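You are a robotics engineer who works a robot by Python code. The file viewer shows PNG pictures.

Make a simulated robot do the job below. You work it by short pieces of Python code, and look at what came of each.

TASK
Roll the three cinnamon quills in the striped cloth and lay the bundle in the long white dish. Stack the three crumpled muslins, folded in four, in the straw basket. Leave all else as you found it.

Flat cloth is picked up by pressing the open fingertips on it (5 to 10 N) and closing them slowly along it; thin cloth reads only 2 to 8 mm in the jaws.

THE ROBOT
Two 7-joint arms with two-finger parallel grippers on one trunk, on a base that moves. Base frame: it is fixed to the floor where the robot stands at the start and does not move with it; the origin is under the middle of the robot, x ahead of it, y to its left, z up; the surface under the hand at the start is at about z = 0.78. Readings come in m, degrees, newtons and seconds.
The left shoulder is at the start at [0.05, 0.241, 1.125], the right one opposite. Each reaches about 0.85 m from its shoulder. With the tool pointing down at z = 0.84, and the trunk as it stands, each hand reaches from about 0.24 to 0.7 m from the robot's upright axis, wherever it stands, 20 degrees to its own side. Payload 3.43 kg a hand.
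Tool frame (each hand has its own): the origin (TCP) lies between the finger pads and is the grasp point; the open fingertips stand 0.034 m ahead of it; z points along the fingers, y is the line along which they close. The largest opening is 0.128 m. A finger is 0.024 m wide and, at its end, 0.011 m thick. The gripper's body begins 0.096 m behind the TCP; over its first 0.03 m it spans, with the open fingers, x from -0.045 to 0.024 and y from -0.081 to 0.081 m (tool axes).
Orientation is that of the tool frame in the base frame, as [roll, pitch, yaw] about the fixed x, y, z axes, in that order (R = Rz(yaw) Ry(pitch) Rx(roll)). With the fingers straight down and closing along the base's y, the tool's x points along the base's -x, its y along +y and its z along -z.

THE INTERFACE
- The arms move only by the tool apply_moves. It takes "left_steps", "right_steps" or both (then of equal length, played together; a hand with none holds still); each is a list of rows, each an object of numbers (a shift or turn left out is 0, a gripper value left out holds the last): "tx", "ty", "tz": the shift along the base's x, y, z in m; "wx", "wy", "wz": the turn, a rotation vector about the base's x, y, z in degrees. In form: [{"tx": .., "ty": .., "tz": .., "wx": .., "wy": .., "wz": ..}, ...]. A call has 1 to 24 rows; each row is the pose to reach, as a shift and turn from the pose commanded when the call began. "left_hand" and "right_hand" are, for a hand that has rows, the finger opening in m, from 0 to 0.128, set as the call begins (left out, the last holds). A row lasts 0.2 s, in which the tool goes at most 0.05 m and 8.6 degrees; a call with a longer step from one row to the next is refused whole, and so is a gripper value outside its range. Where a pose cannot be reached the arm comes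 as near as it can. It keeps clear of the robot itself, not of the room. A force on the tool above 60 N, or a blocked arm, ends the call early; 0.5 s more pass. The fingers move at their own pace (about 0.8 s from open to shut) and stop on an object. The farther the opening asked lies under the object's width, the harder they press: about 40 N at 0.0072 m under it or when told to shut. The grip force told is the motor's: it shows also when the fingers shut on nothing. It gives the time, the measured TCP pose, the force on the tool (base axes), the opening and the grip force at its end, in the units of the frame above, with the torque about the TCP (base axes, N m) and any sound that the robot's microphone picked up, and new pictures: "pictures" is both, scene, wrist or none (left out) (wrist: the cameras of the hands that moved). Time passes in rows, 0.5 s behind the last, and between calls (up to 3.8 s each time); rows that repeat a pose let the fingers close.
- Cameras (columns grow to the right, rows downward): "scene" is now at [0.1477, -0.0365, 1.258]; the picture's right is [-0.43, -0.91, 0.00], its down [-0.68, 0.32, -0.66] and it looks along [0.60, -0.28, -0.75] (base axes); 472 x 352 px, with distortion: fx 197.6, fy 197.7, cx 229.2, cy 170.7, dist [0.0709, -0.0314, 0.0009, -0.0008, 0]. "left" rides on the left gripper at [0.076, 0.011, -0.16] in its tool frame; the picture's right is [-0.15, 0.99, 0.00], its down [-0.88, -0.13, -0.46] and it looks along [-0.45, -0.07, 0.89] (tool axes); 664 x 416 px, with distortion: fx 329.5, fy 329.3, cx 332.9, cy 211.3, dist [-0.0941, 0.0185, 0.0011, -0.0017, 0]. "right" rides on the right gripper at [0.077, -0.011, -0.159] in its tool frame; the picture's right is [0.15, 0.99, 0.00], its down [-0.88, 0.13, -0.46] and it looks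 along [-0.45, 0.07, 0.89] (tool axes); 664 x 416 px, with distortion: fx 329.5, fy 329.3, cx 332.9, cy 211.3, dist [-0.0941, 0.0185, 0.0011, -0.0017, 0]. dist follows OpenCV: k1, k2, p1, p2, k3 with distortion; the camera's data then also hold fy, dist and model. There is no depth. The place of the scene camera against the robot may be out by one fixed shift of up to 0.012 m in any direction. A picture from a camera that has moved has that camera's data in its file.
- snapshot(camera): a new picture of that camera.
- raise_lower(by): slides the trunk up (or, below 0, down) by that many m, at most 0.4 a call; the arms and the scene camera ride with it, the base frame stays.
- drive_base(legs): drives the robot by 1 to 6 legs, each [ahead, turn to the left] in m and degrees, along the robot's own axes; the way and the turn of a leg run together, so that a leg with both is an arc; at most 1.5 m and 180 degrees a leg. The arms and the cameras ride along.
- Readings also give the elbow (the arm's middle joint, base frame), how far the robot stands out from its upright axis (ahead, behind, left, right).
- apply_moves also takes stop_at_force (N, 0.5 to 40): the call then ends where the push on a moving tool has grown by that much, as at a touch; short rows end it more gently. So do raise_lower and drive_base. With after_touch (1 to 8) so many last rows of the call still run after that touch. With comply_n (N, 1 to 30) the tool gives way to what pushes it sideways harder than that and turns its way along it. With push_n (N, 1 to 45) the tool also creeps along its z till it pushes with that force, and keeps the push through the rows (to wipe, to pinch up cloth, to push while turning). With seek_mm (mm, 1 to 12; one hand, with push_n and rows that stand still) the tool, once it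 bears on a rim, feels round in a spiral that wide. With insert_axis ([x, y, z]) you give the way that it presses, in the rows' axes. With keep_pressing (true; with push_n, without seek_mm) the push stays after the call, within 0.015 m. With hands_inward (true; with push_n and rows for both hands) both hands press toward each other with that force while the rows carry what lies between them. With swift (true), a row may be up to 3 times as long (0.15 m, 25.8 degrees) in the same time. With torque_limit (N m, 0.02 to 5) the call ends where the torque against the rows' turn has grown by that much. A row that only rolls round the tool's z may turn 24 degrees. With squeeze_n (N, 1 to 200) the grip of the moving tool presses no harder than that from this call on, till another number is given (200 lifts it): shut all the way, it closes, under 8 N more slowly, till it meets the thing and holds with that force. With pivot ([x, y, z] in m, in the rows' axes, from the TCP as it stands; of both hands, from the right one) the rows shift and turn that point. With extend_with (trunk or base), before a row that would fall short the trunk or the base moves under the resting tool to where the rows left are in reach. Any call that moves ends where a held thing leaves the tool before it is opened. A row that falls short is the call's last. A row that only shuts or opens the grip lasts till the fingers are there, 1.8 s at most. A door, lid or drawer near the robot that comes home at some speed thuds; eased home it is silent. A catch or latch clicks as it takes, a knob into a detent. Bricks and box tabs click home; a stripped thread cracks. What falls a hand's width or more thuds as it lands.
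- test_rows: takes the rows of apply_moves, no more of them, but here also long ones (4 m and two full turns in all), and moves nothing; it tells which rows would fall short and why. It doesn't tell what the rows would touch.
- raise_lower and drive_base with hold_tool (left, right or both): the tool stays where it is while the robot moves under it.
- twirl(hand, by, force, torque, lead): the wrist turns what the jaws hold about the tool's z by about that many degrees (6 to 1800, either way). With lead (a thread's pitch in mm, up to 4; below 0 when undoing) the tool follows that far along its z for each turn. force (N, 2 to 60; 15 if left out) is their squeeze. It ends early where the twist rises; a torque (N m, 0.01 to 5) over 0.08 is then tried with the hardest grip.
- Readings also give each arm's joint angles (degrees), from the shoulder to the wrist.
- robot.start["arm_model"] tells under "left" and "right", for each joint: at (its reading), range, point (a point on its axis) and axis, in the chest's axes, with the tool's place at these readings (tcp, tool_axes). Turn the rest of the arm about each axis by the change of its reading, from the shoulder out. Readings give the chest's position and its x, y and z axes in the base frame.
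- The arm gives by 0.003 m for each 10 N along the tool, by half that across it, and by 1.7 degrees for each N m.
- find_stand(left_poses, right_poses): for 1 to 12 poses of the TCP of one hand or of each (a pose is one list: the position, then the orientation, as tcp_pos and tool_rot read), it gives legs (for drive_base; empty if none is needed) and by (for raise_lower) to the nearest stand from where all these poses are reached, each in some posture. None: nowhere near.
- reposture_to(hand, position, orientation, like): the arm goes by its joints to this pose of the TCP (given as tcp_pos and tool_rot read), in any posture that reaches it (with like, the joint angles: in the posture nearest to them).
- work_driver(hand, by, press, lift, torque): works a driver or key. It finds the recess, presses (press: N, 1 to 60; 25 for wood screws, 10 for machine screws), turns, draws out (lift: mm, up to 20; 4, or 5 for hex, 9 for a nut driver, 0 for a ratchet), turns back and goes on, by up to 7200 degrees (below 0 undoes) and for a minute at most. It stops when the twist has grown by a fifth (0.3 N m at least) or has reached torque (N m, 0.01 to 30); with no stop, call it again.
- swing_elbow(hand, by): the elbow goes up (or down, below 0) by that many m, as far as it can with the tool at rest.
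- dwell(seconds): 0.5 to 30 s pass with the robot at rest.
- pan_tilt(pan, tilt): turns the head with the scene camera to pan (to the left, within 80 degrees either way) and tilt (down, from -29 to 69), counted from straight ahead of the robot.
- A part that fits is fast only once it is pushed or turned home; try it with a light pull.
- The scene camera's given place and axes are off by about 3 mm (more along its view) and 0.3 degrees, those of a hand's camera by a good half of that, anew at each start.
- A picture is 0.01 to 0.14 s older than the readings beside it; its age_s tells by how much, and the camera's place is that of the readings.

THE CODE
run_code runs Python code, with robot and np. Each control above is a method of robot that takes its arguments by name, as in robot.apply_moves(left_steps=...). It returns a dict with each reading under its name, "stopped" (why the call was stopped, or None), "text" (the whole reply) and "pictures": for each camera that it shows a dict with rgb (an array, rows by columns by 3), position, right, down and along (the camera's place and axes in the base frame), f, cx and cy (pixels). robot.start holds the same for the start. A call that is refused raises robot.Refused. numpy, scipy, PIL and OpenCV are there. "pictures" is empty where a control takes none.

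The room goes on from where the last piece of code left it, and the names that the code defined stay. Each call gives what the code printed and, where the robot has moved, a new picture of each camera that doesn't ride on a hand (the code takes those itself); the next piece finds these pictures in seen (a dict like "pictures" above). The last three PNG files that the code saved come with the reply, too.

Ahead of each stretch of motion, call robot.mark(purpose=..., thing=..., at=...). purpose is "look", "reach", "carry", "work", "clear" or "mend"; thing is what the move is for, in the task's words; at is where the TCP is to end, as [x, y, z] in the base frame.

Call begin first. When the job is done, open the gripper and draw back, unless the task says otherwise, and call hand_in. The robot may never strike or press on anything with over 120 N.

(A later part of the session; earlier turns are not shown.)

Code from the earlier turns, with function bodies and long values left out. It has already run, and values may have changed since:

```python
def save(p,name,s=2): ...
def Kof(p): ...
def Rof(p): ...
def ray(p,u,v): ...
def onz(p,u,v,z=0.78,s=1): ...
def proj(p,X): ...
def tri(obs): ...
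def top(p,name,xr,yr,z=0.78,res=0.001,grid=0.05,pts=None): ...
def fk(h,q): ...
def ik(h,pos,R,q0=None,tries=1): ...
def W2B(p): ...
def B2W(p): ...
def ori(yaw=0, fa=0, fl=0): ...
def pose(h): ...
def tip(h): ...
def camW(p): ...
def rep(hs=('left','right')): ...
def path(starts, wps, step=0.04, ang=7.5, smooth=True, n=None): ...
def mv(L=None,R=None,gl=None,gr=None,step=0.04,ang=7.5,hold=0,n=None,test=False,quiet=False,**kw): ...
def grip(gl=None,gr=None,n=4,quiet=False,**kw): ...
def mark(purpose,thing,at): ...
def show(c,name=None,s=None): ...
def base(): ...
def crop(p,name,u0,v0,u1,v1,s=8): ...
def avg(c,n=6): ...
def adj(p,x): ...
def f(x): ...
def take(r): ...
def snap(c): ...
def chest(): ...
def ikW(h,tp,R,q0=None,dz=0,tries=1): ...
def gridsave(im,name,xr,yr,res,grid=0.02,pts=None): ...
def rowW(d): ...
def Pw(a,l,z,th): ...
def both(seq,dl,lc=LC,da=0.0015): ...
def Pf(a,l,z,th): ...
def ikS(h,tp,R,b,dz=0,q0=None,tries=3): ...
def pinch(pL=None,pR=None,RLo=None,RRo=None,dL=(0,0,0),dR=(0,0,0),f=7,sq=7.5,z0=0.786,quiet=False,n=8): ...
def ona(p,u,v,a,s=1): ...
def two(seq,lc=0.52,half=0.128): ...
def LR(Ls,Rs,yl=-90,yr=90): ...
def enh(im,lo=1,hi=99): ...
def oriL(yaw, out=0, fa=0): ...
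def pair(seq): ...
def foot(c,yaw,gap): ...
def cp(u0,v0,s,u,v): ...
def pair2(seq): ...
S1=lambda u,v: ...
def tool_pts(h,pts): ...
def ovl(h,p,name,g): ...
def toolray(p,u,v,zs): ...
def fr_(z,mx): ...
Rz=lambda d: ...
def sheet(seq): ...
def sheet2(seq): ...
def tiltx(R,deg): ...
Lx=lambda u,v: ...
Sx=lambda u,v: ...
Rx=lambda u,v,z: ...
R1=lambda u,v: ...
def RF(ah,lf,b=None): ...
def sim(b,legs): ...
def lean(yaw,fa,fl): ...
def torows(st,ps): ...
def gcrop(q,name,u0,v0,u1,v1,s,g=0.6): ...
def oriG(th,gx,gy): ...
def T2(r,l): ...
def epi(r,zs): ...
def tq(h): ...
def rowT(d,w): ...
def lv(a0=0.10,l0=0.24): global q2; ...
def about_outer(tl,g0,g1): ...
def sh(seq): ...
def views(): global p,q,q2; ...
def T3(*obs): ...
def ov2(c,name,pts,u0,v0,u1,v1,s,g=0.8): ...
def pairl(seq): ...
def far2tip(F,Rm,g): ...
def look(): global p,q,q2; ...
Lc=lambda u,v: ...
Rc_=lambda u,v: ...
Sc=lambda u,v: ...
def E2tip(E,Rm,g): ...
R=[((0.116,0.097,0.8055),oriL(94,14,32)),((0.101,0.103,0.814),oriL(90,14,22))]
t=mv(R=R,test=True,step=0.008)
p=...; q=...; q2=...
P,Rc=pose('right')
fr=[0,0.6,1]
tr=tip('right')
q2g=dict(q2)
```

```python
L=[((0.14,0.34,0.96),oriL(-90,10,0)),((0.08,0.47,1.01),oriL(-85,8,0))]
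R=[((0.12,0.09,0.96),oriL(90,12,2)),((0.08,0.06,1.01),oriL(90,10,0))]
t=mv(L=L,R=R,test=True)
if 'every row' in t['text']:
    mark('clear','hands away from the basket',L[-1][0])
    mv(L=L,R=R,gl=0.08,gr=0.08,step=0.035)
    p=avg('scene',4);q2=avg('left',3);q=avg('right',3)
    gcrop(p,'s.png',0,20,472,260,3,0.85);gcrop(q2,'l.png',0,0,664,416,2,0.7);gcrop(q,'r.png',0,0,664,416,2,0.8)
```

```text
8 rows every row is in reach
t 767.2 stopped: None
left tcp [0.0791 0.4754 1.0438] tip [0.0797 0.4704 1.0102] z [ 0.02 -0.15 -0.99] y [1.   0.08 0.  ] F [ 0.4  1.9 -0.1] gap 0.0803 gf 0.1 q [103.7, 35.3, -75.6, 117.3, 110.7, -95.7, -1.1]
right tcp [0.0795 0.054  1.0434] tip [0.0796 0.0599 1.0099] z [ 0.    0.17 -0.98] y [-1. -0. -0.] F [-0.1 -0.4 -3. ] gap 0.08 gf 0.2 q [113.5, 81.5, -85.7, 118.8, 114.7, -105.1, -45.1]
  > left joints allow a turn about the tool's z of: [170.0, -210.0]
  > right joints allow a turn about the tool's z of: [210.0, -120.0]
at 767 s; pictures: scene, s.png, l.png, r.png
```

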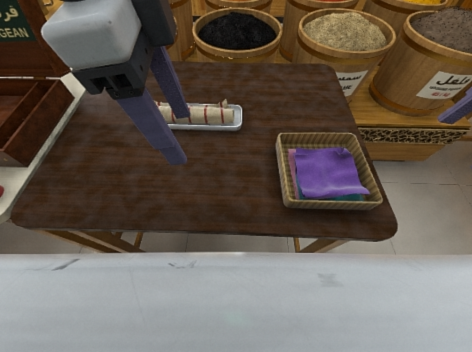

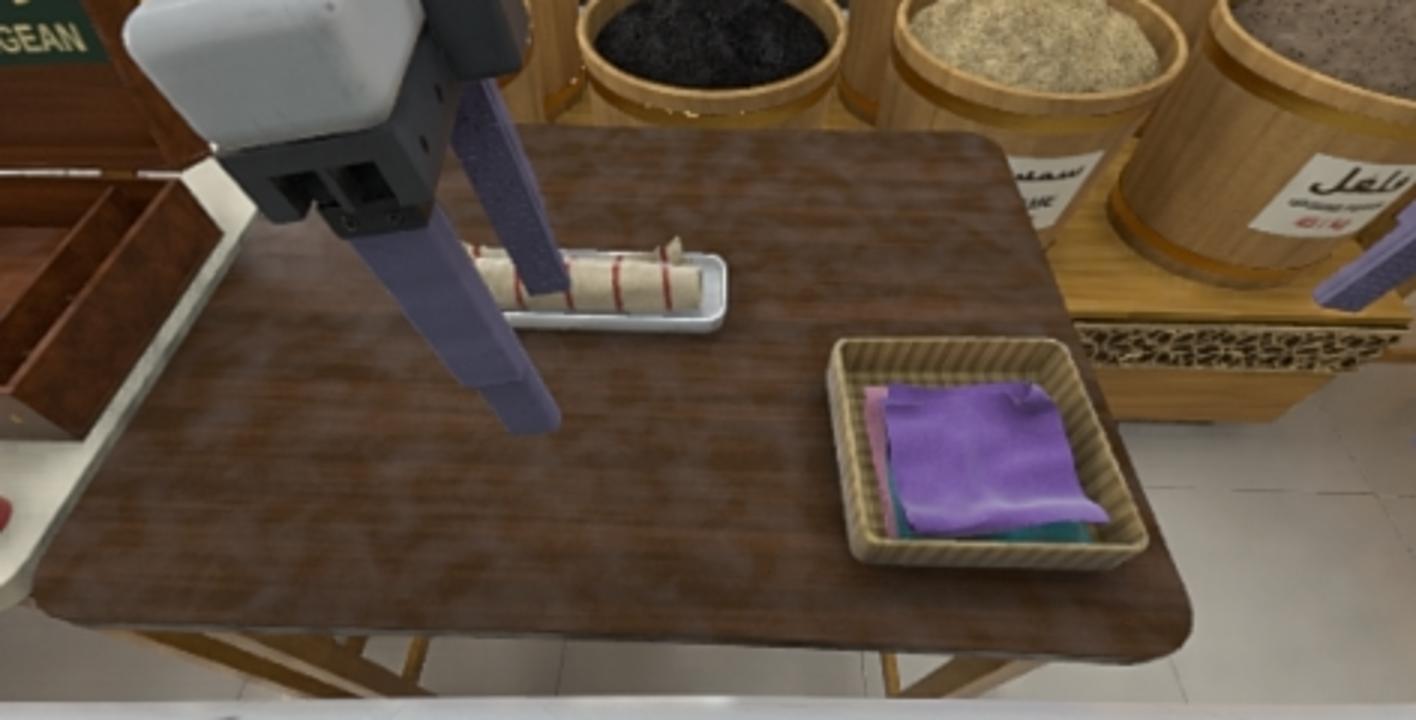

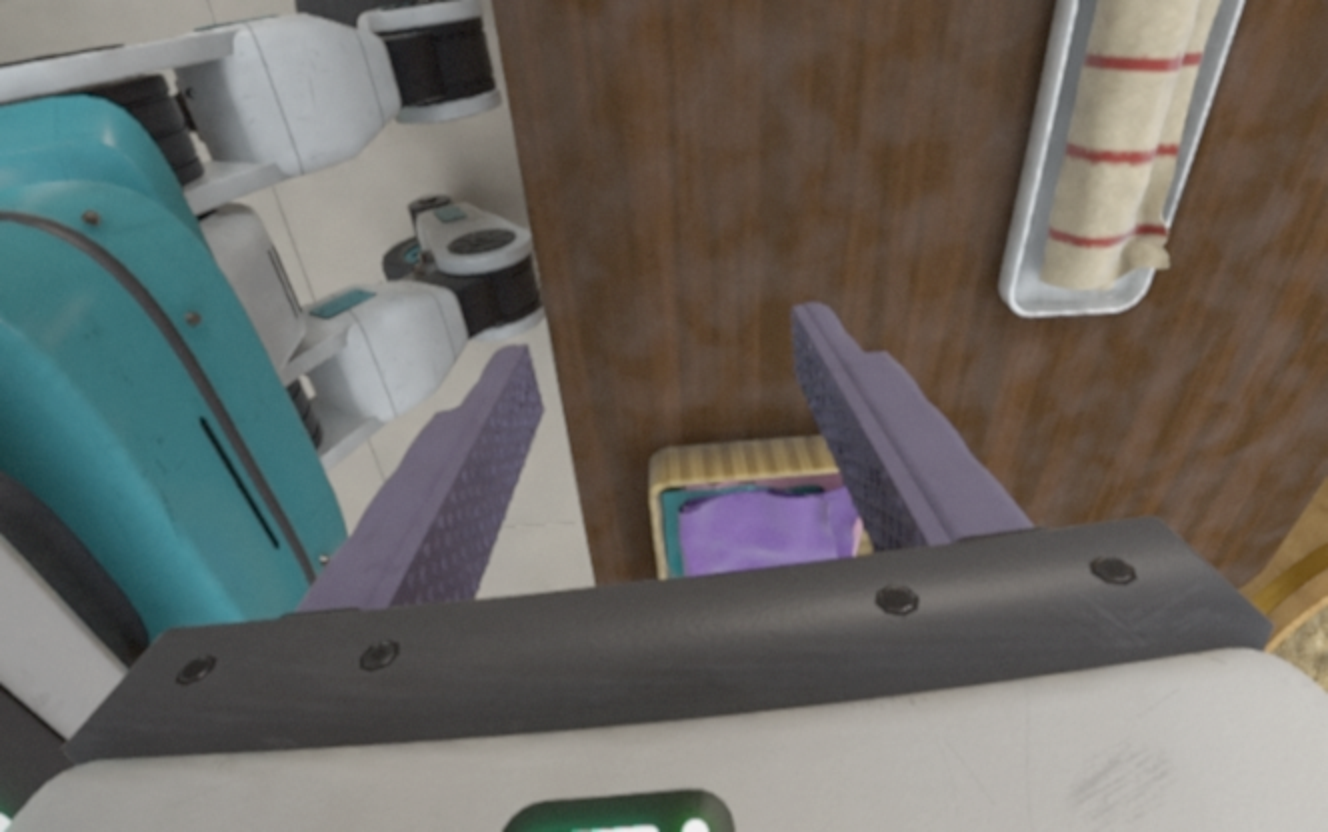

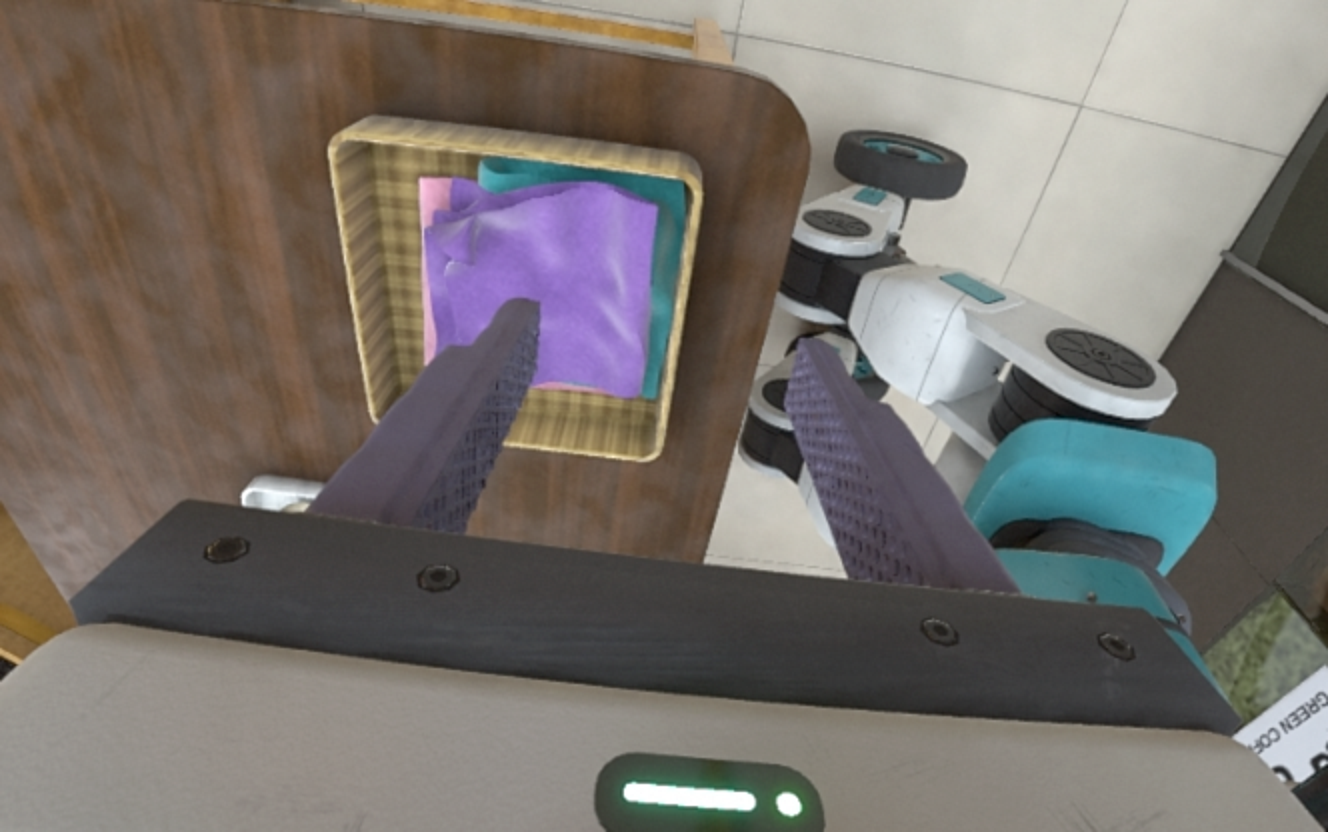

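Request:
hand_in()

```text
Handed in.
```

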